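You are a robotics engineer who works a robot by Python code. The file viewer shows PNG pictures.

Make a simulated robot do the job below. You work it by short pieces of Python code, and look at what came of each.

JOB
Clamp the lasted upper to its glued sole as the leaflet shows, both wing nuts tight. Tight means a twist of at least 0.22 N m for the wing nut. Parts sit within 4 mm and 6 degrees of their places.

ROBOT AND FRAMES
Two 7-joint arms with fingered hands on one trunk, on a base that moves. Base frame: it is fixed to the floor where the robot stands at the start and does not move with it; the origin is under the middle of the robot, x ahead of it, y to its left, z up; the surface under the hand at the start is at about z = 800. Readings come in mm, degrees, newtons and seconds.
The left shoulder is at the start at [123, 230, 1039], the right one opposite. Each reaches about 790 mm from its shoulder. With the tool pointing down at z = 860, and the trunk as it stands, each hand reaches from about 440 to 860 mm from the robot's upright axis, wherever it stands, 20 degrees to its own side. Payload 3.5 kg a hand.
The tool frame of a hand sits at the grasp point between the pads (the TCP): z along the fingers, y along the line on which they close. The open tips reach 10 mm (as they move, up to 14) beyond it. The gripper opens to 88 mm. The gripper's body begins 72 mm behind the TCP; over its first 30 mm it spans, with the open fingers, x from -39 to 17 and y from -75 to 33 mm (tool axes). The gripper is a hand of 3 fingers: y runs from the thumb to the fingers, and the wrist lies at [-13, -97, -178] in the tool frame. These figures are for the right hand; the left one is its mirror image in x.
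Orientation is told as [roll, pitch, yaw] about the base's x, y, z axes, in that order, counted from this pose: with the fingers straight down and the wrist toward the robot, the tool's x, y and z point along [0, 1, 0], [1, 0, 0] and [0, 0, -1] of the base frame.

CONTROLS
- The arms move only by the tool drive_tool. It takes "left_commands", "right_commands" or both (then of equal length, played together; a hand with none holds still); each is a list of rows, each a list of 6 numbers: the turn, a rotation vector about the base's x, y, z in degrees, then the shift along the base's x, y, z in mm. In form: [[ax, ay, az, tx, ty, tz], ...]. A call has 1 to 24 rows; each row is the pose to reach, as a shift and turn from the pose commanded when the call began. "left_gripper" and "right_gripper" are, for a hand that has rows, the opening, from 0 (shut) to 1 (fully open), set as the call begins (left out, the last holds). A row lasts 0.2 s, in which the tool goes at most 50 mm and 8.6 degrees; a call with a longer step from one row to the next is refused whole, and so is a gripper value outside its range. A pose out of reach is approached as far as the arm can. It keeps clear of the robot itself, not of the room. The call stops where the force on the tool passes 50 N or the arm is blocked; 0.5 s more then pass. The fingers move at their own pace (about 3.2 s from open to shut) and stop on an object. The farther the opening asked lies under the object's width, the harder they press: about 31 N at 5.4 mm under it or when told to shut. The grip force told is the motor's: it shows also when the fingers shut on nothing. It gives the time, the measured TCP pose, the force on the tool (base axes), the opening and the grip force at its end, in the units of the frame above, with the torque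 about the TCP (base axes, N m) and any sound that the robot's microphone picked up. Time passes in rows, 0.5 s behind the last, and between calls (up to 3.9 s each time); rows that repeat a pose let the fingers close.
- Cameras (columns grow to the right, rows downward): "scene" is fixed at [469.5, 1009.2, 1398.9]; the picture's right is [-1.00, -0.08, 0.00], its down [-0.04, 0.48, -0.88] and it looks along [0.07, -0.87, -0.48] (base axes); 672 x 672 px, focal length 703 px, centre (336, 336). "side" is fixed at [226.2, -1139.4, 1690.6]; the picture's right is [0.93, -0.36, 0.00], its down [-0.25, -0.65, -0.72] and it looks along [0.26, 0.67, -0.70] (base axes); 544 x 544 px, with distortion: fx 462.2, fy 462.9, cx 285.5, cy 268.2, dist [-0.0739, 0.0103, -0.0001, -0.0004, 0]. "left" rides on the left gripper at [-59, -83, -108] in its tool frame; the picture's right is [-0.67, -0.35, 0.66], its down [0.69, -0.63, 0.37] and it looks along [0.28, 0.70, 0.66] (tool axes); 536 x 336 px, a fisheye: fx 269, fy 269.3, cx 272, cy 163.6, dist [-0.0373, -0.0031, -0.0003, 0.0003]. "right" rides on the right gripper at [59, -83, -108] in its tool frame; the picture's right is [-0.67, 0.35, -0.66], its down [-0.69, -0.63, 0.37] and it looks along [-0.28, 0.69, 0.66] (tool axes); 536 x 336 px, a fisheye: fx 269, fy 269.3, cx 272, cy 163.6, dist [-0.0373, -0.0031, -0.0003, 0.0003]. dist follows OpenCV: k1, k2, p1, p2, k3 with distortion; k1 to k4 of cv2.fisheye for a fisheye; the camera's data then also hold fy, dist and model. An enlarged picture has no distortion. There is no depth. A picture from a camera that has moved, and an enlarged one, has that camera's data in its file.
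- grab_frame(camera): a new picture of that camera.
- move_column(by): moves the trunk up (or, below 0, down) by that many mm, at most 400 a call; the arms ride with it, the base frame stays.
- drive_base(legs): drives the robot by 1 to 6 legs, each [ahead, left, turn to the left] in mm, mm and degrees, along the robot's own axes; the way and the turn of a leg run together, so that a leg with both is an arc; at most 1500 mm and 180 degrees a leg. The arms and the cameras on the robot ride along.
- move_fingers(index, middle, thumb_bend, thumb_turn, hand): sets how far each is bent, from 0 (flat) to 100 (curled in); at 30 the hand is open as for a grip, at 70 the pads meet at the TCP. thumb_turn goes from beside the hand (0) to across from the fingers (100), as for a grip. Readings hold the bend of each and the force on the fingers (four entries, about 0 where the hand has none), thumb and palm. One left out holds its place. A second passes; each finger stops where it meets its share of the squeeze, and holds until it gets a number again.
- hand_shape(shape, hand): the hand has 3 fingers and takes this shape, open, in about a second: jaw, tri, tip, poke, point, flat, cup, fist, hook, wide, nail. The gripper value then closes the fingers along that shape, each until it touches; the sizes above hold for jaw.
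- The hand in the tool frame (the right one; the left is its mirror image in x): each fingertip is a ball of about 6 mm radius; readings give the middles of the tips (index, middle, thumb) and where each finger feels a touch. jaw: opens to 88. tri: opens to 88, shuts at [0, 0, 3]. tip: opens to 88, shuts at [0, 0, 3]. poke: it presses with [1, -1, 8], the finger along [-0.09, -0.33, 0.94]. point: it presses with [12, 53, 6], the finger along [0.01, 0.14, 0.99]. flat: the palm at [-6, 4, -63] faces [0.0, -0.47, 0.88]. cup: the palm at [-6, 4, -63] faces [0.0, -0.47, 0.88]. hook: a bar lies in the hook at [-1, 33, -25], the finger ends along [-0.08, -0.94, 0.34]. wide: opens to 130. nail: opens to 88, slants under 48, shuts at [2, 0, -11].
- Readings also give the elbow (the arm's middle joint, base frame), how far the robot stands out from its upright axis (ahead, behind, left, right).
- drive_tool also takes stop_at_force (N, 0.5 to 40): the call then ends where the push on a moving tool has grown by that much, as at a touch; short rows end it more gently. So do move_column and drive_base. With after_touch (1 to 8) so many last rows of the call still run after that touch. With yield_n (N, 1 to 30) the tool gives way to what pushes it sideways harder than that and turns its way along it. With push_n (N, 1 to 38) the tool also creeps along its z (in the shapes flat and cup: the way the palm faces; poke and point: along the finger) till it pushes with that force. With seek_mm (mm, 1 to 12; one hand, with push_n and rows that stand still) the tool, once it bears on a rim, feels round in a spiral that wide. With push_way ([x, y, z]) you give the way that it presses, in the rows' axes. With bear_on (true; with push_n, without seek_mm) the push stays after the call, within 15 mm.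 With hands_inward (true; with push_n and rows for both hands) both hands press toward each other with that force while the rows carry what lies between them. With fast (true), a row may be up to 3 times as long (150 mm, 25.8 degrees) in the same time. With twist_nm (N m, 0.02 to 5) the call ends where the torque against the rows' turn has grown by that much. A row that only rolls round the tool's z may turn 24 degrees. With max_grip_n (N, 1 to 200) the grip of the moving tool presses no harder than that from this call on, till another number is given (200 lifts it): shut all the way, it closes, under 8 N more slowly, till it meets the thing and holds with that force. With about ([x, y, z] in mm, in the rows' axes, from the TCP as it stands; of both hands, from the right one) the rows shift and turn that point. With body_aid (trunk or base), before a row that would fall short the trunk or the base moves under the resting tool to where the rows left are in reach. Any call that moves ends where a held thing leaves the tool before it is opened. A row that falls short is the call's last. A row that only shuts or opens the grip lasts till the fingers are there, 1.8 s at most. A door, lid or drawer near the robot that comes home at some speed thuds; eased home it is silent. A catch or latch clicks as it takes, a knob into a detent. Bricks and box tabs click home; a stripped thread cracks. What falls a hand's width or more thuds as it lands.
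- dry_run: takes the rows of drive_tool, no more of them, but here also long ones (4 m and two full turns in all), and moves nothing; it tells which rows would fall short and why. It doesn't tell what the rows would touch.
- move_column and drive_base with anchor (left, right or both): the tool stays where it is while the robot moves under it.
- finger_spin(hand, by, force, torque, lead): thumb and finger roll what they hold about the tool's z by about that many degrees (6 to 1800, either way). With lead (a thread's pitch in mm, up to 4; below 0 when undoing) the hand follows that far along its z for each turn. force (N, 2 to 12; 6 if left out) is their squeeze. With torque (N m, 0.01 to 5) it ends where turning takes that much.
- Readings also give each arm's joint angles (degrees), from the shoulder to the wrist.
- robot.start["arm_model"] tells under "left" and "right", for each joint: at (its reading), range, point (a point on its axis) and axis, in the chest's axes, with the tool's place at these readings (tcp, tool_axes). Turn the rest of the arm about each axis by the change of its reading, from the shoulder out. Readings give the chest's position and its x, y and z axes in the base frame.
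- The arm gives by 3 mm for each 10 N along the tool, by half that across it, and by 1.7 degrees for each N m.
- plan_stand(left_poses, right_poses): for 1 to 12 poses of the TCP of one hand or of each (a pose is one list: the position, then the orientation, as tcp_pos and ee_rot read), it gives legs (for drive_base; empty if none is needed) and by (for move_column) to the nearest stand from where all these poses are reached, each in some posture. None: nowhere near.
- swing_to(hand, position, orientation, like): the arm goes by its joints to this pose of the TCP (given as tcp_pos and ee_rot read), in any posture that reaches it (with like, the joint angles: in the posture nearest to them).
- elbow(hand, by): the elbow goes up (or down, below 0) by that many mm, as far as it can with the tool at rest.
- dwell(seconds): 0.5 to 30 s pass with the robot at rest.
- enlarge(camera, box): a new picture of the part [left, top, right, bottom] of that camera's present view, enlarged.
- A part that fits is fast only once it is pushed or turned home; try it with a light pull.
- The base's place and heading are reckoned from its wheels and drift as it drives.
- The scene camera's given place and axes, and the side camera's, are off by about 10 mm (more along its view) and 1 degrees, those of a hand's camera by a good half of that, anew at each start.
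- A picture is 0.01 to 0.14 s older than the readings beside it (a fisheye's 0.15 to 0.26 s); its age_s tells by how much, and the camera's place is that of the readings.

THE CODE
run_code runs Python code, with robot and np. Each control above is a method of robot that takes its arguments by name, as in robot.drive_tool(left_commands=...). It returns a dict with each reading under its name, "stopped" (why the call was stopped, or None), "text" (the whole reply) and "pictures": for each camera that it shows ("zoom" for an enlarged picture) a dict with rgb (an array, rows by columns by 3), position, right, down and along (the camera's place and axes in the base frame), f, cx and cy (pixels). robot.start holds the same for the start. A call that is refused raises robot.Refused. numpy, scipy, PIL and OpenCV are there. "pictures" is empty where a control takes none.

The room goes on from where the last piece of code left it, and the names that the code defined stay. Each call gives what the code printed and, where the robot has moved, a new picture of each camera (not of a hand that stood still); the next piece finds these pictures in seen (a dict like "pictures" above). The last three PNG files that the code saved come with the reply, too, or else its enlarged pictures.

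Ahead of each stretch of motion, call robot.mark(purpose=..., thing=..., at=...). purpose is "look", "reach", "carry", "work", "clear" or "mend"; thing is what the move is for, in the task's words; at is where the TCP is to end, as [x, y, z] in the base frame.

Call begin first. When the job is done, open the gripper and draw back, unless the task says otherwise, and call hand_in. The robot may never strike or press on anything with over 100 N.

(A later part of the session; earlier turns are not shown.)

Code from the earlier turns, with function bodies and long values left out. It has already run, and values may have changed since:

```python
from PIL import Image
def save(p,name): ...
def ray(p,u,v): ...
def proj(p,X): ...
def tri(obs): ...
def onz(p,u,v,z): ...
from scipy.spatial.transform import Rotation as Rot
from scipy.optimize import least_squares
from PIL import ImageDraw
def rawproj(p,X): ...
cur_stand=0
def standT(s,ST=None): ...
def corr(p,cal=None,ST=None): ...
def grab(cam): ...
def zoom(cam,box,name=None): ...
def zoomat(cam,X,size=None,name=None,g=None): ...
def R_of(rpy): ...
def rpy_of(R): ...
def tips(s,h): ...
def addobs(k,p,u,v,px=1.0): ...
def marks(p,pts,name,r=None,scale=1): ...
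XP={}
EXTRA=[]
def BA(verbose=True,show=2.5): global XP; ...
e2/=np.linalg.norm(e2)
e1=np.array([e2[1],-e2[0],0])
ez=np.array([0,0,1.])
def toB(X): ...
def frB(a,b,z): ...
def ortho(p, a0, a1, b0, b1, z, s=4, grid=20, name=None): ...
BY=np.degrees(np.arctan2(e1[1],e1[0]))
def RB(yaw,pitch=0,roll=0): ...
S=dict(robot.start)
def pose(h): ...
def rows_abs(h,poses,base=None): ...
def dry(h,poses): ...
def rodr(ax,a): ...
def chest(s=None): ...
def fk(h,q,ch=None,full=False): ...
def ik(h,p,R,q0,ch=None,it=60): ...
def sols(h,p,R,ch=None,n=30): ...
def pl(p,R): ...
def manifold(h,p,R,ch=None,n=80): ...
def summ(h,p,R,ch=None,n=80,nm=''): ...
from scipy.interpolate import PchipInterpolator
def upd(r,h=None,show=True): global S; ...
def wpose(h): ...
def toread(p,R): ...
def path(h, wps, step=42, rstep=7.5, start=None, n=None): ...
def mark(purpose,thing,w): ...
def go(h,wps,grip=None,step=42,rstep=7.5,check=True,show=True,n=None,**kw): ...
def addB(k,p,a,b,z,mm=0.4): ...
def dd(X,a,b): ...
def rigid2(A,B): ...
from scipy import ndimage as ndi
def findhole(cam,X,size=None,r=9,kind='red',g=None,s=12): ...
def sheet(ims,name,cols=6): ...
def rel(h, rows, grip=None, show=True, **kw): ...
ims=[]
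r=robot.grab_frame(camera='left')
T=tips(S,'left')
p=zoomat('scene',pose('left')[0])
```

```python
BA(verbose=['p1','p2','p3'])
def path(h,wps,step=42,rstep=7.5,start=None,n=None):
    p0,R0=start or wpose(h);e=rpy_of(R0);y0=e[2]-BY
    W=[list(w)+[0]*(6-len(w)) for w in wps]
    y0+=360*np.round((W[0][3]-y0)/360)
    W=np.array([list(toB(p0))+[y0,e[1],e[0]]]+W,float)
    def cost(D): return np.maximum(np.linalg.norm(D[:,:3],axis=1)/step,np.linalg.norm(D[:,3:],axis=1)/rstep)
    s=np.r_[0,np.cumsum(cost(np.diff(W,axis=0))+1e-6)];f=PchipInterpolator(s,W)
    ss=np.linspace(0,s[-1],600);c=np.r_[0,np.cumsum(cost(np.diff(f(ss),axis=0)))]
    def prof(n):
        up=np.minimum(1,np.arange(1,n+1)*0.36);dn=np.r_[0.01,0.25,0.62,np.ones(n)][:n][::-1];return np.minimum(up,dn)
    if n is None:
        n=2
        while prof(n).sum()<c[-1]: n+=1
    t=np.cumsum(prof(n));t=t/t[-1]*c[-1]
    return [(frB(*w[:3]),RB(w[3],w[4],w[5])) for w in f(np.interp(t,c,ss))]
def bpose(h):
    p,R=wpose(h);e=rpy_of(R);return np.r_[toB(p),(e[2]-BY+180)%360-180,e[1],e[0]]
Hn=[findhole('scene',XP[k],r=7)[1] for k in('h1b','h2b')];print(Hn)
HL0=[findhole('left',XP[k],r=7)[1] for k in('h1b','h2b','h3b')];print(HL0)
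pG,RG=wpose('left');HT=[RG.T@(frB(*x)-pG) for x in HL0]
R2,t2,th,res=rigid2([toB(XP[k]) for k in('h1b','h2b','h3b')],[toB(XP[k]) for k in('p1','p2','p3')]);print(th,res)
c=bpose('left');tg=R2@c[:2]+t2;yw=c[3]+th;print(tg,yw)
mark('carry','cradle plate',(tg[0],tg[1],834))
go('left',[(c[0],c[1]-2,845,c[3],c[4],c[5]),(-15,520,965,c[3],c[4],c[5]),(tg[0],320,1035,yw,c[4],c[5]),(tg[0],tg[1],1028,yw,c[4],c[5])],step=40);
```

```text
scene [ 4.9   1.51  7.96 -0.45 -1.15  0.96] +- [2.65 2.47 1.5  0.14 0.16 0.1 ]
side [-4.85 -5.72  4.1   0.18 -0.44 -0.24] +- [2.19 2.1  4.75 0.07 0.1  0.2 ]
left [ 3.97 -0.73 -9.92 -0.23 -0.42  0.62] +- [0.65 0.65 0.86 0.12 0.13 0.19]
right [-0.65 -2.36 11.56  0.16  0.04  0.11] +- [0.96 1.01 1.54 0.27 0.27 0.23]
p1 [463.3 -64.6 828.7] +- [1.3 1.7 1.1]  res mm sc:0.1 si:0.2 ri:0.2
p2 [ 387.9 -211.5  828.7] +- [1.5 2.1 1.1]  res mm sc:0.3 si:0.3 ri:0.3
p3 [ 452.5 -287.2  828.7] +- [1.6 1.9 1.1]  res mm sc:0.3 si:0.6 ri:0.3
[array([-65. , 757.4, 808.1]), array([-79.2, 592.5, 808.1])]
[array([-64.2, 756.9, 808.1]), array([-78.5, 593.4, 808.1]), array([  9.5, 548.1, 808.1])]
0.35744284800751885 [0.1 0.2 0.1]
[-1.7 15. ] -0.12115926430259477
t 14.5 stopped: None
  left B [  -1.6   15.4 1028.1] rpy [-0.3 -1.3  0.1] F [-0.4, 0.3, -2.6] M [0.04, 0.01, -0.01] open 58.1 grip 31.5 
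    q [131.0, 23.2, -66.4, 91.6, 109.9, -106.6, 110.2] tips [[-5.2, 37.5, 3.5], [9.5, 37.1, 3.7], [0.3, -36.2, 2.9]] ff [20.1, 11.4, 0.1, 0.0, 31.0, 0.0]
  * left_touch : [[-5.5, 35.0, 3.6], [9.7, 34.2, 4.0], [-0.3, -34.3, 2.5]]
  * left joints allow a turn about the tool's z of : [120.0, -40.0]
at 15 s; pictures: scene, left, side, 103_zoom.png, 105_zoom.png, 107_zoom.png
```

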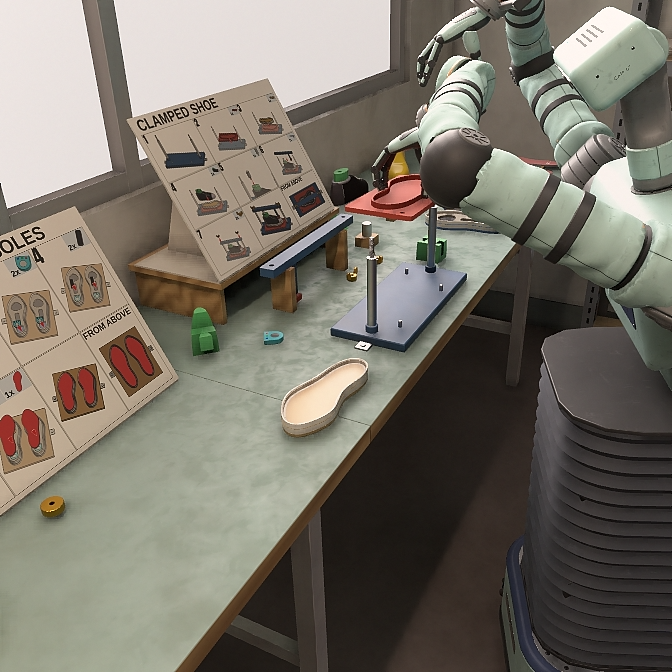

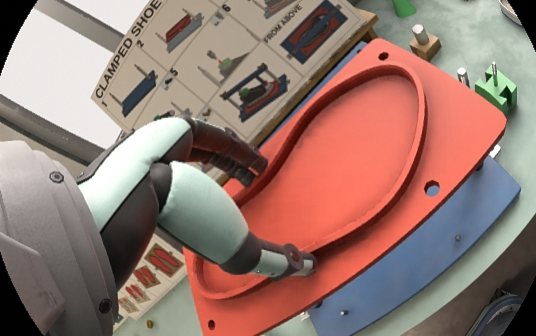

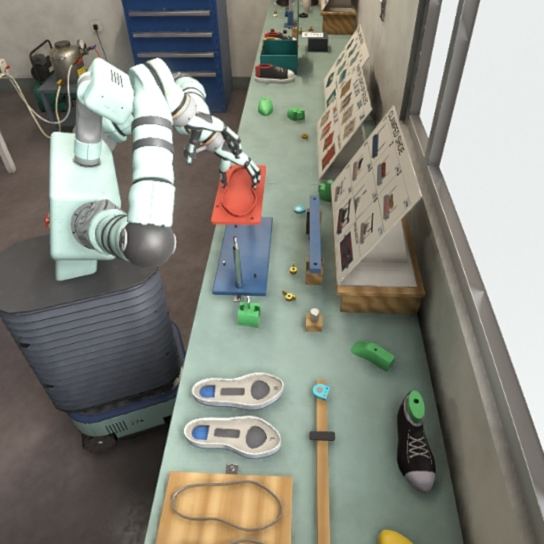

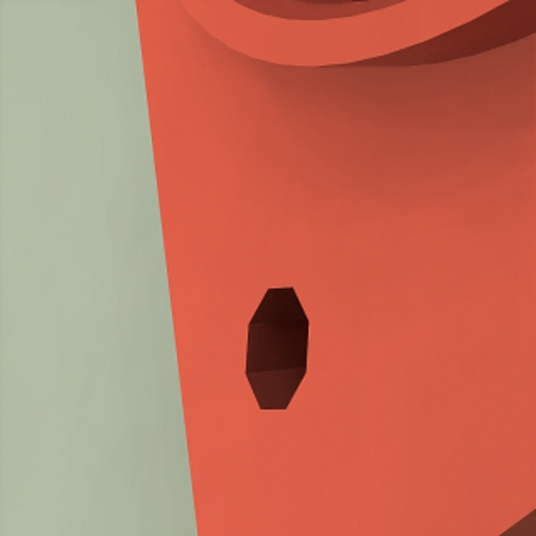

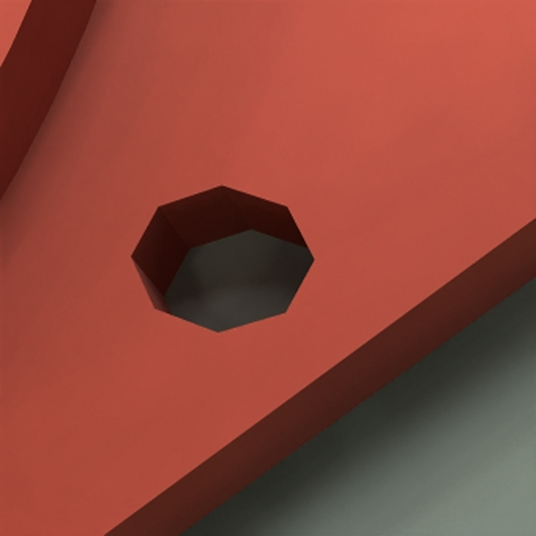

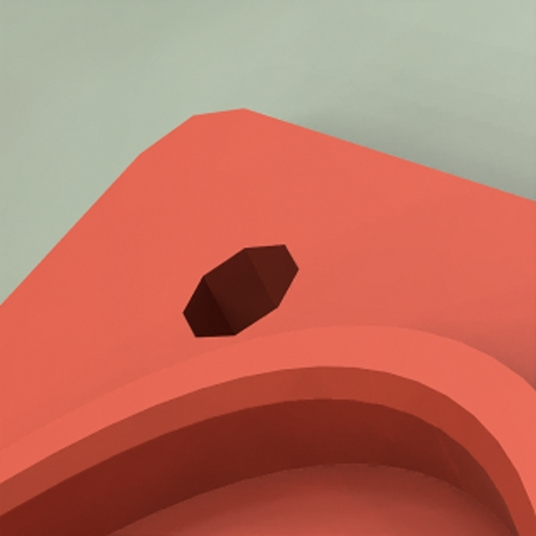

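```python
def fitpose(model,obs,p0,R0,prior=(20,10)):
    # model: dict name->local xyz; obs: (name, corrected picture, world point on the ray, sigma mm)
    def f(x):
        R=Rot.from_rotvec(x[3:],degrees=True).as_matrix()@R0;r=[]
        for k,q,X,sg in obs:
            d=X-q['position'];d/=np.linalg.norm(d);r.append(np.cross(p0+x[:3]+R@model[k]-q['position'],d)/sg)
        return np.concatenate(r+[x[:3]/prior[0],x[3:]/prior[1]])
    s=least_squares(f,np.zeros(6));x=s.x
    return p0+x[:3],Rot.from_rotvec(x[3:],degrees=True).as_matrix()@R0,np.linalg.norm(s.fun[:-6].reshape(-1,3),axis=1)*np.array([o[3] for o in obs])
RBm=np.stack([e1,e2,ez],1)
cb=(toB(XP['tipA'])+toB(XP['tipB']))/2
CM={k:np.r_[(toB(XP[k])-cb)[:2],0] for k in('p1','p2','p3')};print(CM)
def cradle_pose(cams,Hpred,r=9):
    obs=[];ims=[]
    for cam,ks in cams.items():
        g=grab(cam)
        for k in ks:
            p,B,im,dia=findhole(cam,Hpred[k],r=r,g=g);ims.append(im);print(cam,k,B,round(dia,1))
            if B is not None and 7.6<dia<9.3: obs.append((k,corr(p),frB(*B),0.4))
    R2,t2,th,res=rigid2([CM[k] for k in CM],[toB(Hpred[k]) for k in CM])
    p,R,res=fitpose(CM,obs,frB(*t2,np.mean([x[2] for x in Hpred.values()])),RBm)
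    print('cradle',toB(p),Rot.from_matrix(RBm.T@R).as_rotvec(degrees=True),res);sheet(ims,'a.png');return p,R
pG,RG=wpose('left');Hp={k:pG+RG@x for k,x in zip(CM,HT)};Hp['p1'][2]+=3;Hp['p2'][2]-=3;Hp['p3'][2]-=5
pc,Rc=cradle_pose({'left':['p1','p2','p3'],'side':['p2','p3'],'scene':['p1'],'right':['p2','p3']},Hp)
def patches(cam,keys,r=10,s=12,name='b.png',pts=None):
    g=grab(cam);out={};ims=[]
    for k in keys:
        X=(pts or XP)[k];q=corr(g);L=np.linalg.norm(X-q['position']);p=zoomat(cam,X,max(36,3.2*r*q['f']/L),g=g);a,b,z=toB(X)
        im=ortho(p,a-r,a+r+1e-6,b-r,b+r+1e-6,z,s=s,grid=0);d=ImageDraw.Draw(im);n=im.width/2
        for t in(-1,1): d.line([n+t*3,n,n+t*9,n],fill=(255,0,255));d.line([n,n+t*3,n,n+t*9],fill=(255,0,255))
        d.text((2,2),cam+' '+k,fill=(255,255,0));ims.append(im);out[k]=(p,a,b,z,r,s,len(ims)-1)
    sheet(ims,name,cols=5);return out
def pick(out,k,u,v,mm=0.3,name=None,add=True):
    p,a,b,z,r,s,i=out[k];w=2*r*s;u-=w*(i%5);v-=w*(i//5);B=(a+r-v/s,b+r-u/s,z)
    if add: addB(name or k,p,*B,mm)
    return np.array(B)
pa=patches('left',['p1','p2','tipB','pin'])
```

```text
{'p1': array([-38.2, 105.1,   0. ]), 'p2': array([-51.3, -59.5,   0. ]), 'p3': array([  37.5, -104.6,    0. ])}
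left p1 [ -36.9  107.7 1021. ] 8.6
left p2 [ -50.3  -57.4 1015.3] 8.1
left p3 [  37.5 -101.3 1013.7] 8.1
side p2 [ -48.5  -59.7 1015.3] 7.5
side p3 [  39.9 -103.4 1013.7] 8.4
scene p1 [ -37.3  107.2 1021. ] 7.9
right p2 [ -49.5  -58.3 1015.3] 8.2
right p3 [  39.3 -102.6 1013.7] 8.3
cradle [   1.7    2.  1016.8] [ 2.7 -0.9  0.3] [0.4 0.2 0.6 0.4 0.3 0.6 0.5]
at 15 s; pictures: a.png, b.png
```

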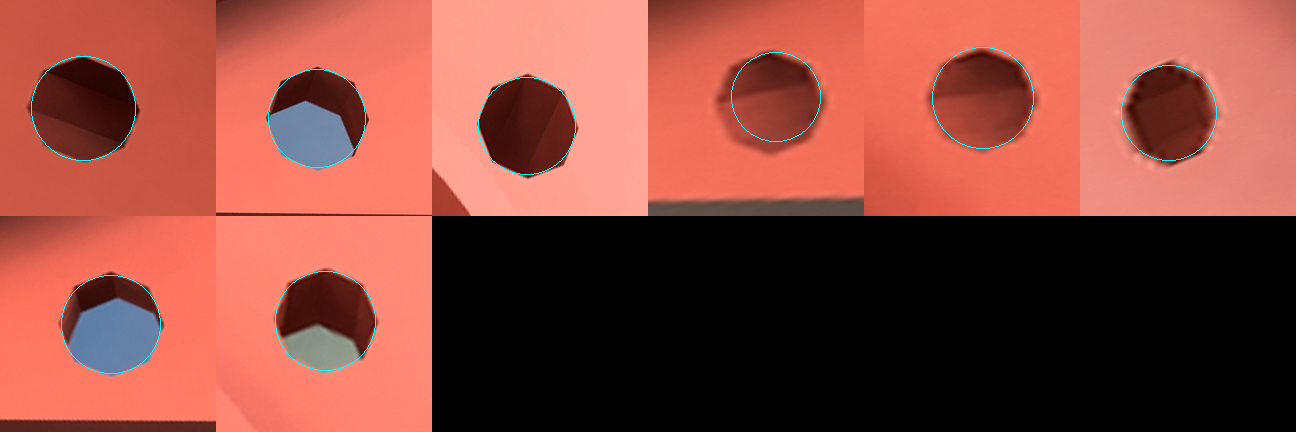

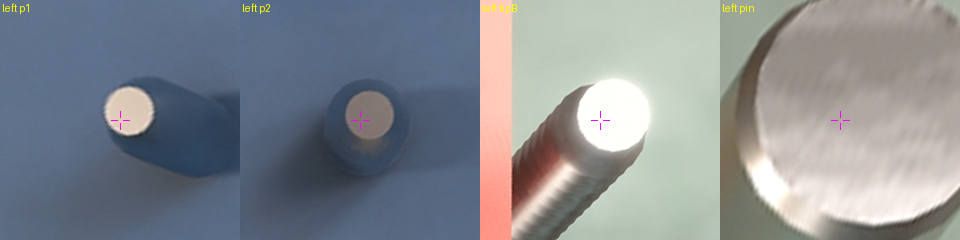

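```python
pick(pa,'p1',129,111);pick(pa,'p2',369.5,115);pick(pa,'tipB',613,115);pick(pa,'pin',875,102,.6)
for cam,ks in {'left':['p1','p2','p3'],'side':['p3'],'scene':['p1'],'right':['p2','p3']}.items():
    for k in ks:
        p,B,im,dia=findhole(cam,pc+Rc@CM[k]);addB('c1'+k,p,*B,0.35)
BA(verbose=['p1','p2','p3','tipA','tipB','c1p1','c1p2','c1p3'])
pc,Rc=cradle_pose({'left':['p1','p2','p3'],'side':['p3'],'scene':['p1'],'right':['p2','p3']},{k:pc+Rc@CM[k] for k in CM})
def fixture():
    R2,t2,th,res=rigid2([CM[k] for k in CM],[toB(XP[k]) for k in CM]);return t2,th
def hand_for(h,pc,Rc,pt,Rt):
    p,R=wpose(h);D=Rt@Rc.T;pn=pt+D@(p-pc);e=rpy_of(D@R);return np.r_[toB(pn),(e[2]-BY+180)%360-180,e[1],e[0]]
def Rz(a): return Rot.from_euler('z',a,degrees=True).as_matrix()
t2,th=fixture();print(t2,th)
w=hand_for('left',pc,Rc,frB(*t2,846),Rz(th)@RBm);print(w)
go('left',[w],step=32);
pG2,RG2=wpose('left');Hp={k:pG2+RG2@RG.T@(pc+Rc@CM[k]-pG) for k in CM}
pc,Rc=cradle_pose({'left':['p1','p2','p3'],'side':['p3'],'scene':['p1'],'right':['p2','p3']},Hp)
```

```text
scene [ 4.72  2.46  8.27 -0.38 -1.15  0.96] +- [2.03 2.03 1.42 0.11 0.12 0.1 ]
side [-3.91 -4.46  1.57  0.2  -0.46 -0.27] +- [1.88 1.58 3.83 0.07 0.09 0.15]
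left [  3.95  -0.97 -10.11  -0.26  -0.42   0.6 ] +- [0.56 0.6  0.73 0.12 0.12 0.14]
right [-1.2  -2.65 10.92  0.09  0.17  0.04] +- [0.9  0.93 1.36 0.21 0.21 0.2 ]
tipA [511.3 -50.  984.5] +- [0.8 1.2 0.8]  res mm sc:0.2 si:0.9 ri:0.8
tipB [ 404.9 -304.3  984.5] +- [0.7 0.9 0.8]  res mm sc:0.3 si:0.5 ri:0.5 le:0.1
p1 [463.5 -65.6 828.7] +- [0.7 0.8 0.9]  res mm sc:0.2 si:0.4 ri:0.6 le:0.0
p2 [ 387.9 -212.5  828.7] +- [0.8 0.8 1. ]  res mm sc:0.3 si:0.0 ri:0.7 le:0.0
p3 [ 452.5 -288.3  828.7] +- [1.3 1.1 1. ]  res mm sc:0.3 si:0.7 ri:0.3
c1p1 [ 464.   -63.3 1021.4] +- [0.7 0.8 0.7]  res mm le:0.1 sc:0.1
c1p2 [ 389.9 -211.4 1011.2] +- [1.4 0.8 4. ]  res mm le:0.1 ri:0.1
c1p3 [ 454.6 -286.7 1011.9] +- [0.7 0.7 0.8]  res mm le:0.3 si:0.3 ri:0.4
left p1 [ -37.   107.6 1021.2] 8.6
left p2 [ -49.4  -57.8 1013.1] 8.3
left p3 [  39.2 -102.1 1012.3] 8.3
side p3 [  40.  -102.7 1012.3] 8.4
scene p1 [ -37.1  106.9 1021.2] 7.9
right p2 [ -49.1  -58.2 1013.1] 8.3
right p3 [  40.  -102.9 1012.3] 8.4
cradle [   1.8    1.8 1016.7] [ 3.  -1.2  0.3] [0.5 0.1 0.3 0.1 0.3 0.2 0.5]
[ 1.3 -0.3] -0.05753370336100915
[ -1.7  14.  856.8  -0.2  -0.1  -3.3]
t 16.5 stopped: None
  left B [ -2.   14.1 855.8] rpy [-3.2 -0.2 -0.6] F [-0.6, -0.3, -2.8] M [0.05, -0.01, 0.0] open 58.1 grip 31.1 
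    q [112.1, 19.3, -76.4, 101.3, 85.3, -96.2, 116.9] tips [[-5.2, 37.5, 3.5], [9.5, 37.1, 3.7], [0.3, -36.2, 2.9]] ff [20.2, 11.5, 0.0, 0.0, 31.0, 0.0]
  * left_touch : [[-5.4, 35.4, 4.3], [9.9, 34.3, 4.2], [-0.1, -34.2, 3.0]]
  * left joints allow a turn about the tool's z of : [140.0, -40.0]
left p1 [-37.6 107.5 845.2] 8.5
left p2 [-51.7 -59.7 844.8] 8.4
left p3 [  37.2 -105.2  844.9] 8.4
side p3 [  36.7 -103.4  844.9] 8.4
scene p1 [-36.7 101.1 845.2] 8.4
right p2 [-51.7 -59.2 844.8] 8.4
right p3 [  37.4 -105.   844.9] 8.4
cradle [ -0.5  -0.1 846.6] [ 0.5 -0.2 -0.2] [0.1 0.1 0.4 0.3 0.1 0.2 0.3]
at 16 s; pictures: scene, left, side, a.png
```

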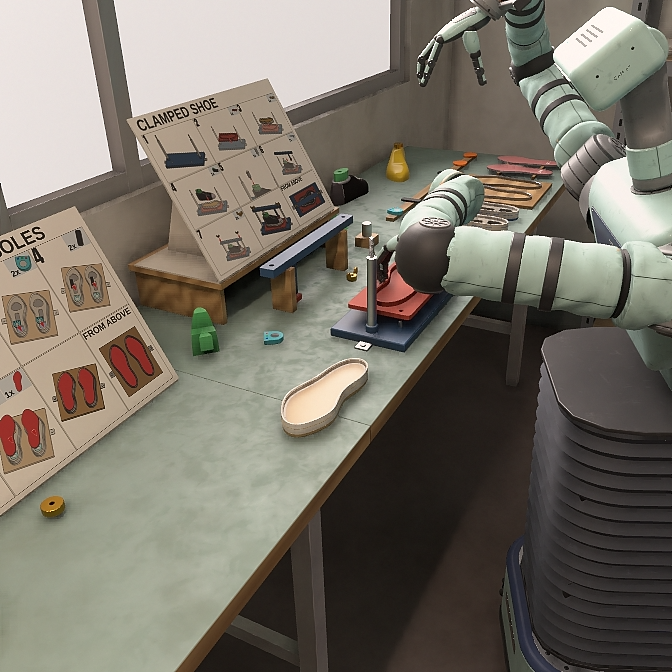

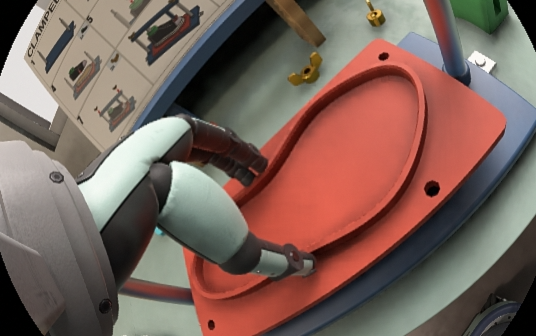

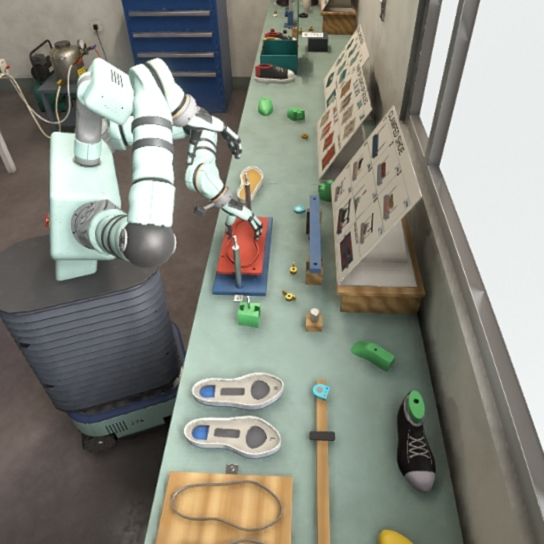

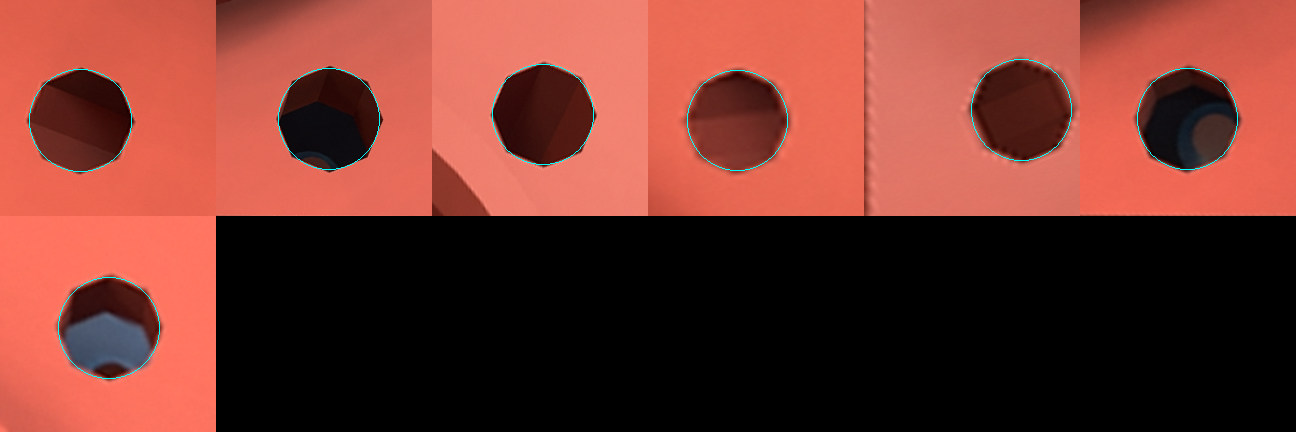

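```python
w1=hand_for('left',pc,Rc,frB(1.1,-0.3,840),Rz(th)@RBm);print(w1)
def goposes(h,W,grip=None,show=True,**kw):
    W=[list(w)+[0]*(6-len(w)) for w in W]
    a={h+'_commands':rows_abs(h,[toread(frB(*w[:3]),RB(*w[3:])) for w in W])}
    if grip is not None: a[h+'_gripper']=grip
    return upd(robot.drive_tool(**a,**kw),h,show)
dz=np.array([0,0,1,0,0,0.])
goposes('left',[w1+3*dz,w1]+[w1-k*dz for k in(3,6,9,12,14,16,17.5,19)],stop_at_force=7);
p=zoomat('right',frB(0,-60,825),100,'a.png');p=zoomat('scene',frB(0,80,825),112,'b.png');p=zoomat('side',frB(0,-60,825),70,'c.png')
```

```text
[ -0.4  14.  849.1  -0.5   0.   -3.7]
t 19.3 stopped: stopped in row 10 (left hand): the force on the tool changed by as much as was asked; the commanded pose now lies on the row's line, as far along as the tool got
  left B [ -0.3  14.5 833.6] rpy [-3.6 -0.3 -0.3] F [0.2, -0.9, 0.6] M [0.04, -0.18, 0.1] open 58.1 grip 30.9 
    q [109.5, 18.5, -77.8, 100.8, 81.4, -94.5, 117.0] tips [[-5.2, 37.5, 3.5], [9.5, 37.1, 3.7], [0.3, -36.2, 2.9]] ff [19.7, 13.9, 0.0, 0.1, 30.5, 0.0]
  * left_touch : [[-5.0, 34.5, 3.9], [9.8, 33.4, 4.7], [0.3, -34.5, 3.5]]
  * left joints allow a turn about the tool's z of : [140.0, -40.0]
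  * stopped in row 10 (left hand) : the force on the tool changed by as much as was asked; the commanded pose now lies on the row's line, as far along as the tool got
at 19 s; pictures: scene, left, side, a.png, b.png, c.png
```

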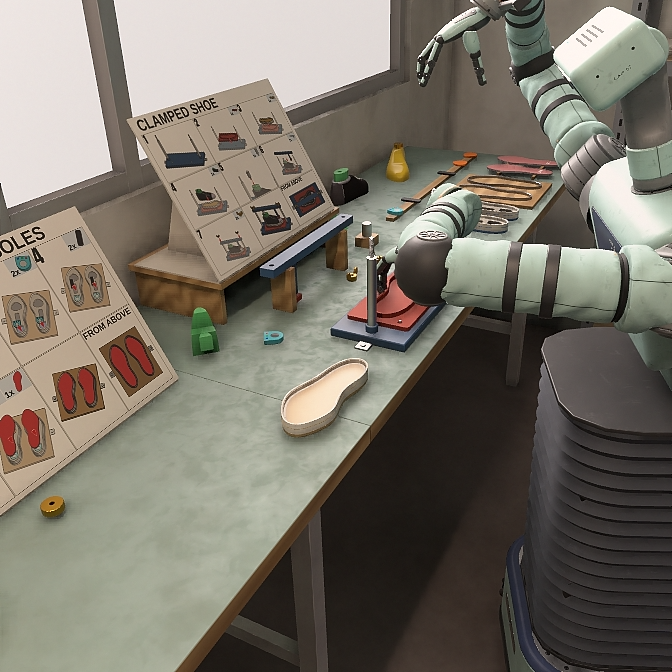

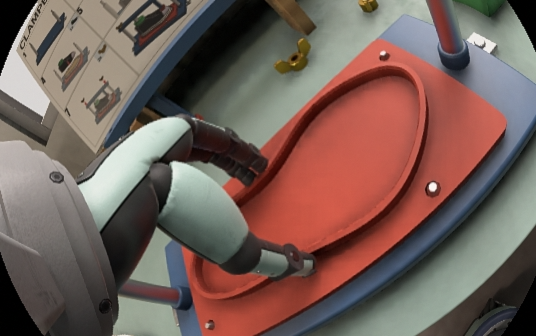

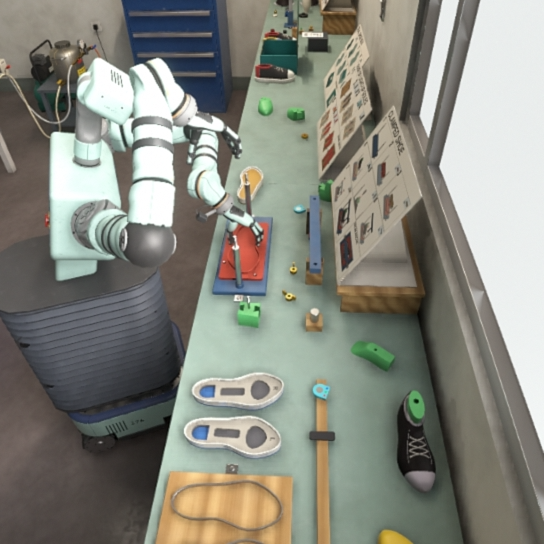

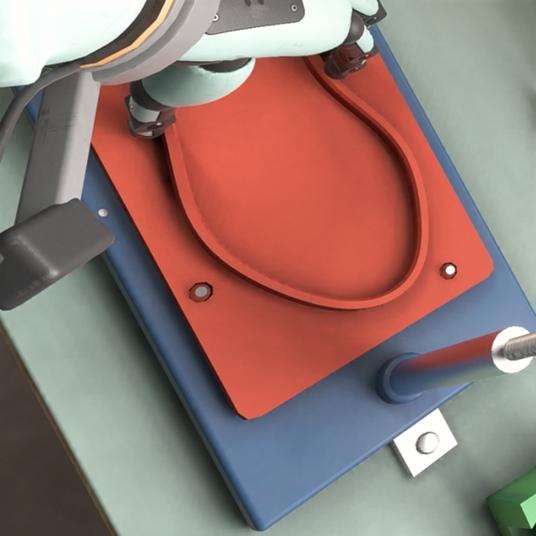

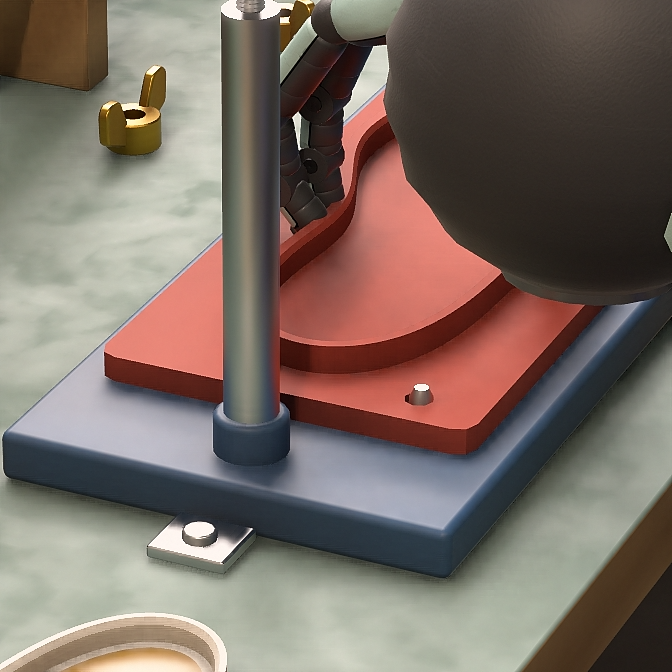

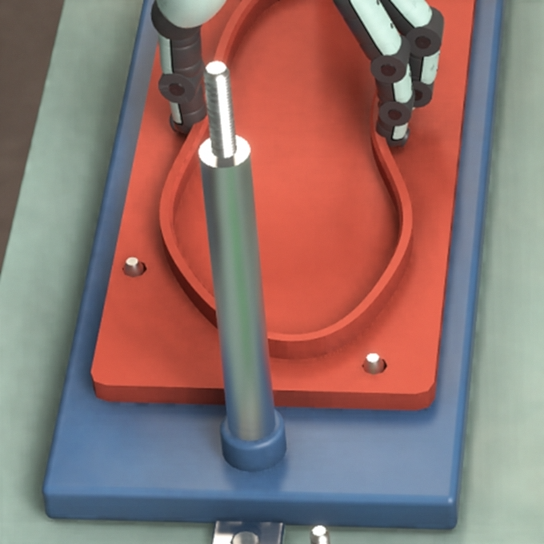

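```python
pa=patches('left',['p1','p2','p3','n1','n2'],name='a.png')
pb=patches('right',['p2','p3','tipB','n1','n2','bhA','bhB','pin'],name='b.png')
pd=patches('side',['p2','p3','tipA','tipB','n1','n2','bhA','bhB','pin','last'],name='c.png')
for y,z in((176,812),(176,900),(135,930),(90,950),(45,980)):
    print(y,z,end=' ');print(robot.dry_run(left_commands=rows_abs('left',[(frB(0,14,1030),RB(0)),(frB(-20,325,1030),RB(y/2)),(frB(-20,325,z),RB(y))]))['text'].split('\n')[0])
def track(h,poses,q0,ch=None):
    q=np.array(q0,float);out=[]
    for p,R in poses:
        q,e=ik(h,p,R,q,ch);out.append(np.r_[q,e,toB(fk(h,q,ch,True)[2][3])])
    return np.array(out)
ps=path('left',[(-20,325,860,176),(-20,310,1020,60),(0,200,1025,10),(0,15,1025,0),(0,15,850,0)],start=(frB(-20,325,812),RB(176)))
print(np.round(track('left',ps,[120,30,-117,57,-92,129,-34])).astype(int))
```

```text
176 812 left hand would fall short: row 3 (row 3: joint 5, 7 at its end (1 is at the shoulder); short by 153.0 mm and 62.0 degrees; another posture of the arm reaches the last pose; with body_aid the robot looks for a place from which the rows are in reach)
176 900 left hand would fall short: row 3 (row 3: joint 5, 7 at its end (1 is at the shoulder); short by 93.0 mm and 65.0 degrees; another posture of the arm reaches the last pose; with body_aid the robot looks for a place from which the rows are in reach)
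135 930 left hand would fall short: row 3 (row 3: joint 5, 7 at its end (1 is at the shoulder); short by 30.0 mm and 21.0 degrees; another posture of the arm reaches the last pose; with body_aid the robot looks for a place from which the rows are in reach)
90 950 every row is in reach
45 980 every row is in reach
[[ 121   31 -117   57  -92  131  -35    0 -190  362 1098]
 [ 125   31 -118   58  -92  134  -38    0 -194  359 1116]
 [ 130   31 -122   58  -93  140  -47    0 -200  350 1143]
 [ 135   31 -124   59  -96  142  -56    0 -205  339 1164]
 [ 138   30 -126   60  -97  142  -63    0 -210  332 1178]
 [ 140   30 -126   63  -99  141  -68    0 -216  327 1191]
 [ 143   31 -126   65 -100  139  -72    0 -222  325 1202]
 [ 145   32 -126   68 -101  136  -76    0 -229  324 1212]
 [ 147   33 -125   72 -103  133  -79    0 -236  326 1221]
 [ 148   34 -124   75 -104  130  -81    0 -244  328 1229]
 [ 150   36 -123   78 -105  126  -84    0 -252  332 1236]
 [ 151   38 -122   82 -106  123  -86    0 -260  338 1242]
 [ 152   40 -121   85 -107  119  -89    0 -268  344 1248]
 [ 153   42 -120   88 -109  116  -91    0 -276  351 1252]
 [ 153   44 -118   92 -110  112  -94    0 -285  360 1255]
 [ 154   46 -117   95 -111  108  -97    0 -293  369 1257]
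 [ 154   49 -116   98 -111  104 -100    0 -301  379 1257]
 [ 154   51 -115  100 -112  100 -103    0 -309  389 1257]
 [ 153   54 -114  103 -113   96 -107    0 -316  398 1255]
 [ 153   55 -112  104 -113   93 -110    0 -319  405 1252]
 [ 152   56 -110  105 -112   89 -114    0 -321  410 1249]
 [ 151   57 -108  106 -111   85 -118    0 -320  413 1246]
 [ 150   56 -106  106 -110   81 -122    0 -316  414 1243]
 [ 149   55 -104  105 -109   78 -126    0 -310  411 1240]
 [ 148   53 -101  105 -107   75 -129    0 -299  402 1239]
 [ 148   48  -99  103 -106   74 -128    0 -284  380 1242]
 [ 149   42  -97  101 -105   75 -127    0 -270  354 1244]
 [ 149   36  -95   97 -105   75 -126    0 -257  325 1245]
 [ 150   30  -94   93 -104   76 -126    0 -247  293 1245]
 [ 150   26  -94   91 -105   75 -123    0 -238  273 1238]
 [ 147   24  -96   94 -109   72 -116    0 -226  273 1223]
 [ 144   22  -98   97 -114   69 -110    0 -214  270 1206]
 [ 141   20 -101   98 -119   67 -104    0 -202  265 1187]
 [ 139   18 -102   98 -123   66 -100    0 -194  262 1174]
 [ 138   17 -103   98 -124   65  -99    0 -191  260 1168]
 [ 138   17 -103   98 -124   65  -99    0 -191  260 1168]]
at 19 s; pictures: scene, side, a.png, b.png, c.png
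```

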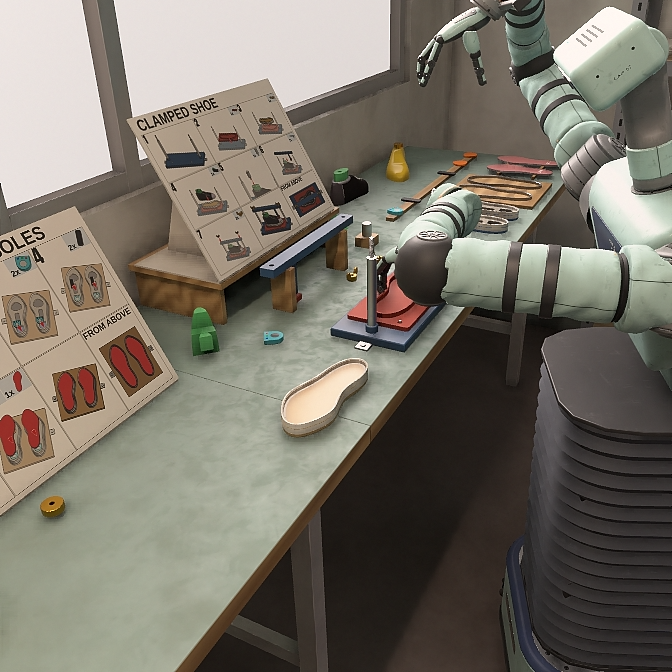

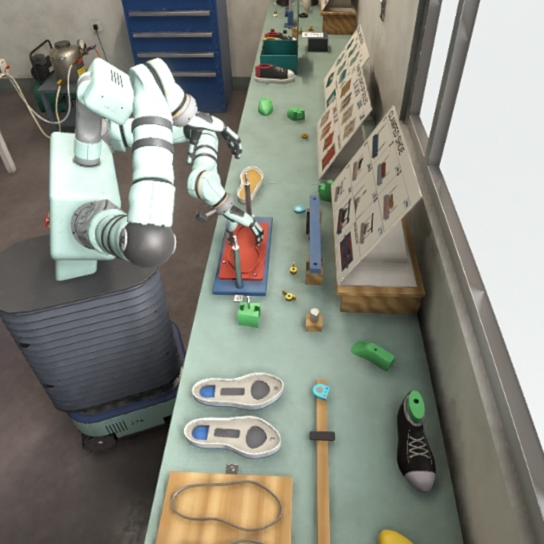

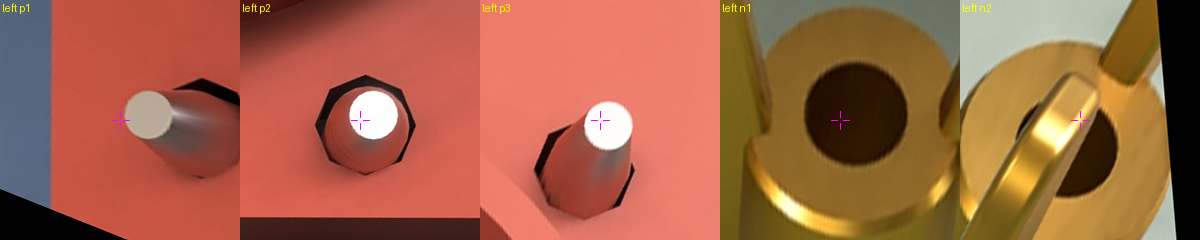

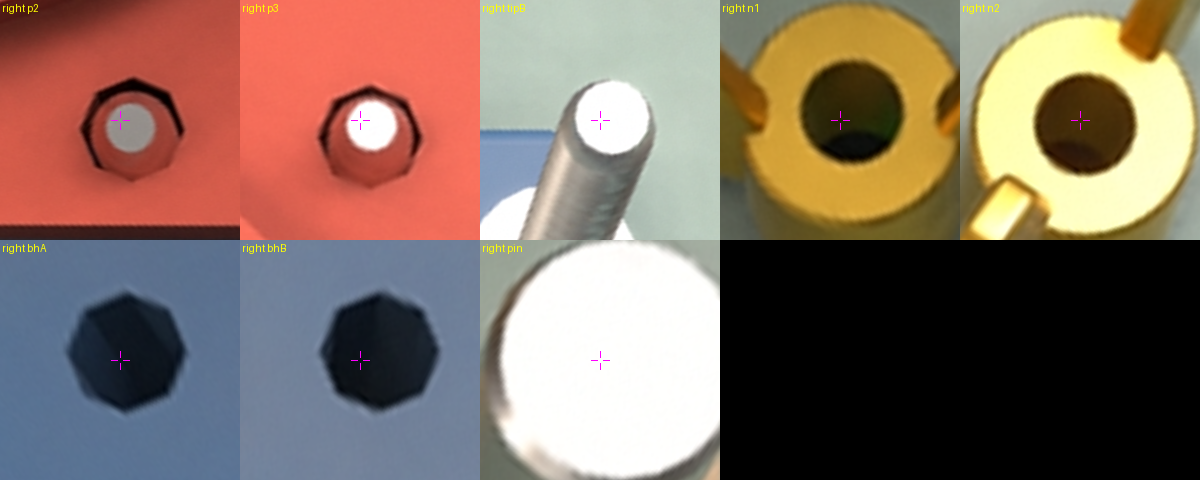

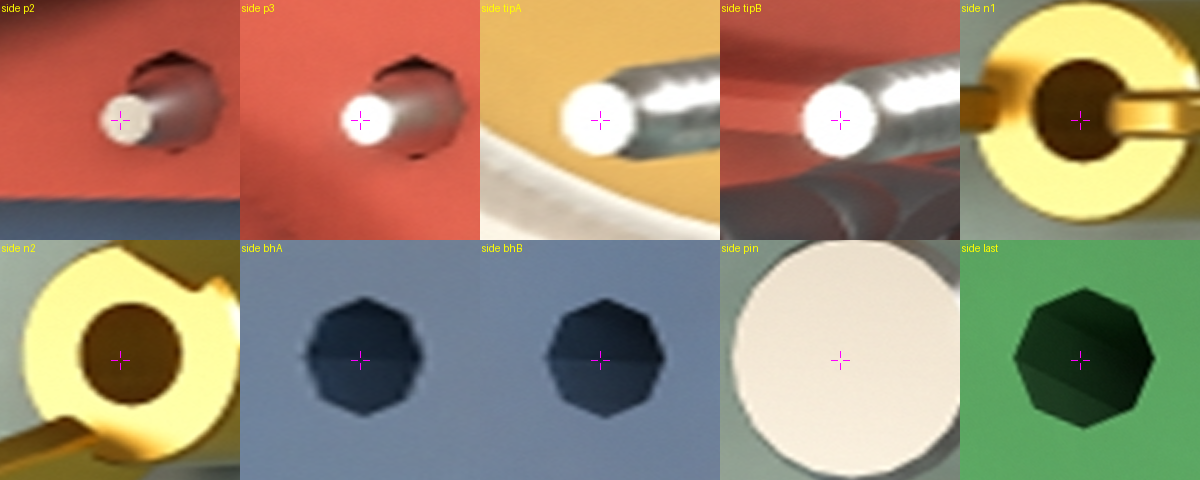

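```python
pick(pa,'p1',148,115,.7);pick(pa,'p2',373.5,114.5,.6);pick(pa,'p3',608,125.5,.6);pick(pa,'n1',856,114,.6);pick(pa,'n2',1067,146,.7)
for k,u,v in(('p2',130.5,128),('p3',371.5,126),('tipB',611.5,117),('n1',852,112),('n2',1085,124),('bhA',127,352),('bhB',380,351),('pin',620,360)): pick(pb,k,u,v,.5)
for k,u,v in(('p2',126,120),('p3',366.5,120),('tipA',598,119.5),('tipB',839,120),('n1',1083,110.5),('n2',131,353.5),('bhA',364,357),('bhB',605.5,358),('pin',852,358),('last',1084,358)): pick(pd,k,u,v,.15)
EXTRA.append(lambda X:(X['n1'][2]-X['n2'][2])/.1)
BA(verbose=['p1','p2','p3','tipA','tipB','n1','n2','bhA','bhB','pin','last'])
def simswing(h,q0,q1,ch=None,n=11):
    for t in np.linspace(0,1,n):
        q=np.array(q0)*(1-t)+np.array(q1)*t;p,R,pts,_=fk(h,q,ch,True)
        print(np.round(q).astype(int),'tcp',np.round(toB(p)),'z',np.round(RBm.T@R[:,2],2),'wr',np.round(toB(pts[5])),'cam',np.round(toB(p+R@[-59 if h=='left' else 59,-83,-108])))
q1,e=ik('left',frB(-20,325,930),RB(176),[132,31,-118,58,-92,138,-42]);print(q1,e)
for w in((0,14,1030,0),(-10,150,1040,20),(-20,250,1040,45)):
    ps=path('left',[(0,14,900,0),(0,40,1020,0),w]);q0=track('left',ps,S['left_joint angles'])[-1][:7]
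    print(w);simswing('left',q0,q1)
```

```text
scene [ 5.63  3.54  8.48 -0.32 -1.21  1.02] +- [1.78 1.71 1.35 0.09 0.1  0.09]
side [-3.34 -4.47 -0.91  0.17 -0.45 -0.33] +- [1.53 1.32 2.62 0.06 0.08 0.11]
left [  3.62  -0.69 -10.26  -0.15  -0.38   0.44] +- [0.51 0.53 0.64 0.1  0.1  0.1 ]
right [-1.56 -2.33 11.4   0.17  0.26  0.01] +- [0.69 0.67 0.93 0.12 0.13 0.11]
tipA [511.6 -50.3 984.5] +- [0.6 0.7 0.6]  res mm sc:0.1 si:1.0 ri:0.9 si:0.0
tipB [ 405.1 -305.   984.5] +- [0.6 0.6 0.6]  res mm sc:0.2 si:0.6 ri:1.0 le:0.0 ri:0.4 si:0.1
p1 [463.7 -66.3 828.3] +- [0.7 0.6 0.7]  res mm sc:0.1 si:0.2 ri:0.8 le:0.2 le:0.9
p2 [ 388.  -213.5  828.3] +- [0.6 0.6 0.7]  res mm sc:0.6 si:0.3 ri:1.4 le:0.2 le:0.5 ri:0.3 si:0.1
p3 [ 452.7 -289.5  828.3] +- [0.8 0.7 0.7]  res mm sc:0.5 si:0.4 ri:1.2 le:0.2 ri:0.1 si:0.0
bhA [ 691.5 -125.8  902.2] +- [0.8 0.8 0.7]  res mm sc:0.3 si:0.2 ri:1.0 ri:0.1 si:0.1
bhB [ 585.  -380.5  902.2] +- [0.9 0.8 0.7]  res mm sc:0.2 si:0.4 ri:2.1 ri:0.3 si:0.0
pin [ 541.6 -484.   852.1] +- [1.  1.  0.8]  res mm sc:0.6 si:1.0 ri:3.5 le:0.5 ri:0.2 si:0.1
last [ 627.6 -790.2  879.7] +- [1.6 1.5 1.9]  res mm sc:0.0 si:0.3 si:0.0
n1 [ 561.7 -292.   811.3] +- [0.9 0.7 0.7]  res mm sc:0.8 si:0.3 ri:1.7 le:0.3 ri:0.1 si:0.1
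n2 [ 515.3 -380.9  811.3] +- [0.9 0.9 0.7]  res mm si:0.9 ri:0.3 le:0.2 ri:0.0 si:0.0
[ 133.7   31.  -124.5   54.8  -93.5  146.3  -51.1] 0.11733099327478379
(0, 14, 1030, 0)
[ 131   22  -66   89  111 -107  108] tcp [  -0.   14. 1030.] z [ 0.  0. -1.] wr [ -97.   27. 1208.] cam [ -83.  -45. 1138.]
[131  23 -72  85  91 -81  92] tcp [  64.   -2. 1042.] z [ 0.2 -0.1 -1. ] wr [ -69.   40. 1190.] cam [ -51.  -39. 1128.]
[131  24 -78  82  70 -56  76] tcp [ 117.  -13. 1068.] z [ 0.5 -0.1 -0.9] wr [ -43.   57. 1172.] cam [ -25.  -23. 1112.]
[132  25 -84  78  50 -31  60] tcp [ 145.  -23. 1091.] z [ 0.7 -0.2 -0.7] wr [ -18.   78. 1156.] cam [  -1.    5. 1089.]
[132  26 -90  75  29  -6  44] tcp [ 148.  -31. 1092.] z [ 0.8 -0.2 -0.5] wr [   4.  103. 1142.] cam [  24.   44. 1062.]
[132  27 -95  72   9  20  29] tcp [ 134.  -25. 1063.] z [ 0.8 -0.4 -0.4] wr [  24.  132. 1130.] cam [  49.   94. 1039.]
[ 133   27 -101   68  -12   45   13] tcp [ 111.    8. 1009.] z [ 0.8 -0.5 -0.4] wr [  40.  163. 1120.] cam [  71.  150. 1024.]
[ 133   28 -107   65  -32   70   -3] tcp [ 84.  75. 953.] z [ 0.6 -0.5 -0.6] wr [  54.  197. 1112.] cam [  86.  209. 1017.]
[ 133   29 -113   62  -53   96  -19] tcp [ 52. 166. 916.] z [ 0.4 -0.4 -0.8] wr [  65.  232. 1108.] cam [  90.  268. 1017.]
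[ 133   30 -119   58  -73  121  -35] tcp [ 15. 257. 912.] z [ 0.2 -0.2 -1. ] wr [  72.  269. 1106.] cam [  83.  326. 1024.]
[ 134   31 -124   55  -94  146  -51] tcp [-20. 325. 930.] z [ 0. -0. -1.] wr [  76.  306. 1108.] cam [  67.  378. 1038.]
(-10, 150, 1040, 20)
[ 131   42  -72  101  119 -113  123] tcp [ -10.  150. 1040.] z [-0. -0. -1.] wr [-105.  129. 1218.] cam [ -68.   66. 1148.]
[132  40 -77  96  98 -87 105] tcp [  56.  127. 1048.] z [ 0.2 -0.1 -1. ] wr [ -77.  136. 1201.] cam [ -38.   63. 1143.]
[132  39 -83  92  77 -61  88] tcp [ 113.  107. 1070.] z [ 0.4 -0.1 -0.9] wr [ -50.  147. 1184.] cam [ -17.   68. 1131.]
[132  38 -88  87  55 -35  71] tcp [ 147.   85. 1093.] z [ 0.7 -0.1 -0.7] wr [ -26.  161. 1168.] cam [  -1.   84. 1107.]
[132  37 -93  82  34  -9  53] tcp [ 155.   64. 1096.] z [ 0.8 -0.2 -0.6] wr [  -4.  177. 1152.] cam [  17.  113. 1077.]
[133  36 -98  78  13  17  36] tcp [ 142.   52. 1070.] z [ 0.8 -0.3 -0.5] wr [  16.  196. 1138.] cam [  36.  154. 1048.]
[ 133   35 -104   73   -8   42   19] tcp [ 117.   66. 1017.] z [ 0.8 -0.4 -0.5] wr [  33.  216. 1126.] cam [  56.  202. 1029.]
[ 133   34 -109   69  -30   68    1] tcp [ 84. 115. 959.] z [ 0.6 -0.5 -0.6] wr [  47.  238. 1116.] cam [  72.  250. 1019.]
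[ 133   33 -114   64  -51   94  -16] tcp [ 49. 191. 920.] z [ 0.4 -0.4 -0.8] wr [  59.  260. 1110.] cam [  80.  297. 1018.]
[ 133   32 -119   59  -72  120  -34] tcp [ 12. 269. 913.] z [ 0.2 -0.2 -1. ] wr [  68.  283. 1107.] cam [  77.  341. 1025.]
[ 134   31 -124   55  -94  146  -51] tcp [-20. 325. 930.] z [ 0. -0. -1.] wr [  76.  306. 1108.] cam [  67.  378. 1038.]
(-20, 250, 1040, 45)
[ 136   52  -83  103  127 -120  140] tcp [ -20.  250. 1040.] z [ 0. -0. -1.] wr [ -98.  190. 1218.] cam [ -37.  149. 1148.]
[136  50 -87  98 105 -93 121] tcp [  50.  228. 1044.] z [ 0.2 -0.1 -1. ] wr [ -71.  198. 1204.] cam [  -9.  141. 1148.]
[136  48 -92  93  83 -67 102] tcp [ 114.  206. 1066.] z [ 0.4 -0.1 -0.9] wr [ -47.  207. 1189.] cam [   7.  136. 1142.]
[136  46 -96  88  61 -40  83] tcp [ 156.  177. 1090.] z [ 0.6 -0.1 -0.8] wr [ -24.  217. 1175.] cam [  15.  141. 1121.]
[ 135   43 -100   84   39  -13   64] tcp [ 169.  144. 1097.] z [ 0.8 -0.1 -0.7] wr [  -4.  228. 1160.] cam [  22.  161. 1090.]
[ 135   41 -104   79   17   13   45] tcp [ 158.  118. 1075.] z [ 0.8 -0.2 -0.5] wr [  14.  241. 1147.] cam [  33.  196. 1058.]
[ 135   39 -108   74   -5   40   25] tcp [ 130.  116. 1024.] z [ 0.8 -0.3 -0.5] wr [  30.  254. 1135.] cam [  49.  240. 1036.]
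[ 134   37 -112   69  -27   66    6] tcp [ 93. 150. 966.] z [ 0.7 -0.4 -0.6] wr [  44.  267. 1124.] cam [  64.  283. 1026.]
[ 134   35 -116   64  -49   93  -13] tcp [ 52. 213. 925.] z [ 0.5 -0.3 -0.8] wr [  56.  281. 1116.] cam [  73.  321. 1025.]
[ 134   33 -120   60  -71  120  -32] tcp [ 12. 279. 916.] z [ 0.2 -0.2 -1. ] wr [  67.  294. 1111.] cam [  73.  353. 1029.]
[ 134   31 -124   55  -94  146  -51] tcp [-20. 325. 930.] z [ 0. -0. -1.] wr [  76.  306. 1108.] cam [  67.  378. 1038.]
at 19 s; pictures: none, as the robot has not moved
```

```python
c=bpose('left')
mark('clear','cradle plate',(c[0],c[1],900))
rel('left',[[0,0,0,0]],grip=0.86,show=False)
print(S['left_opening'],S['left_finger forces'])
mark('reach','glued sole',(-18,326,930))
go('left',[(c[0],c[1],875,0,0,-2),(-5,50,1015,5),(-15,170,1040,25),(-25,320,1025,50)]);
simswing('left',S['left_joint angles'],q1)
```

```text
75.8 [0.1, 1.5, 0.0, 0.0, 0.0, 0.1]
t 24.3 stopped: None
  left B [ -24.   319.5 1025.9] rpy [ 0.1  0.2 49.9] F [-0.4, 0.6, 0.0] M [-0.01, -0.04, -0.02] open 75.1 grip 0.1 
    q [132.8, 60.8, -84.7, 105.6, 124.0, -119.1, 137.7] tips [[-4.4, 44.0, 3.5], [10.1, 44.1, 2.8], [1.4, -44.6, 1.7]] ff [0.0, 0.1, 0.1, 0.1, 0.0, 0.0]
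  * left joints allow a turn about the tool's z of : [130.0, -50.0]
[ 133   61  -85  106  124 -119  138] tcp [ -29.  319. 1028.] z [-0.  0. -1.] wr [-101.  253. 1206.] cam [ -38.  218. 1136.]
[133  58 -89 101 102 -93 119] tcp [  43.  298. 1033.] z [ 0.2 -0.  -1. ] wr [ -75.  257. 1193.] cam [  -9.  205. 1137.]
[133  55 -93  95  80 -66 100] tcp [ 109.  274. 1056.] z [ 0.4 -0.  -0.9] wr [ -52.  261. 1179.] cam [   7.  196. 1130.]
[133  52 -97  90  59 -39  81] tcp [ 153.  240. 1081.] z [ 0.6  0.  -0.8] wr [ -29.  267. 1165.] cam [  15.  194. 1110.]
[ 133   49 -101   85   37  -13   62] tcp [ 169.  199. 1089.] z [ 0.8 -0.  -0.6] wr [  -9.  272. 1152.] cam [  21.  208. 1080.]
[ 133   46 -105   80   15   14   43] tcp [ 159.  163. 1067.] z [ 0.8 -0.1 -0.5] wr [   9.  278. 1139.] cam [  31.  236. 1050.]
[ 133   43 -109   75   -7   40   24] tcp [ 131.  151. 1018.] z [ 0.8 -0.3 -0.5] wr [  25.  285. 1129.] cam [  45.  272. 1030.]
[ 133   40 -113   70  -28   67    6] tcp [ 92. 176. 961.] z [ 0.7 -0.4 -0.6] wr [  40.  291. 1120.] cam [  59.  307. 1022.]
[ 133   37 -117   65  -50   93  -13] tcp [ 49. 229. 922.] z [ 0.5 -0.3 -0.8] wr [  53.  297. 1113.] cam [  68.  337. 1022.]
[ 134   34 -121   60  -72  120  -32] tcp [  9. 287. 915.] z [ 0.2 -0.2 -1. ] wr [  64.  302. 1110.] cam [  70.  361. 1028.]
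[ 134   31 -124   55  -94  146  -51] tcp [-21. 325. 930.] z [ 0. -0. -1.] wr [  74.  306. 1109.] cam [  65.  378. 1039.]
at 24 s; pictures: scene, left, side
```

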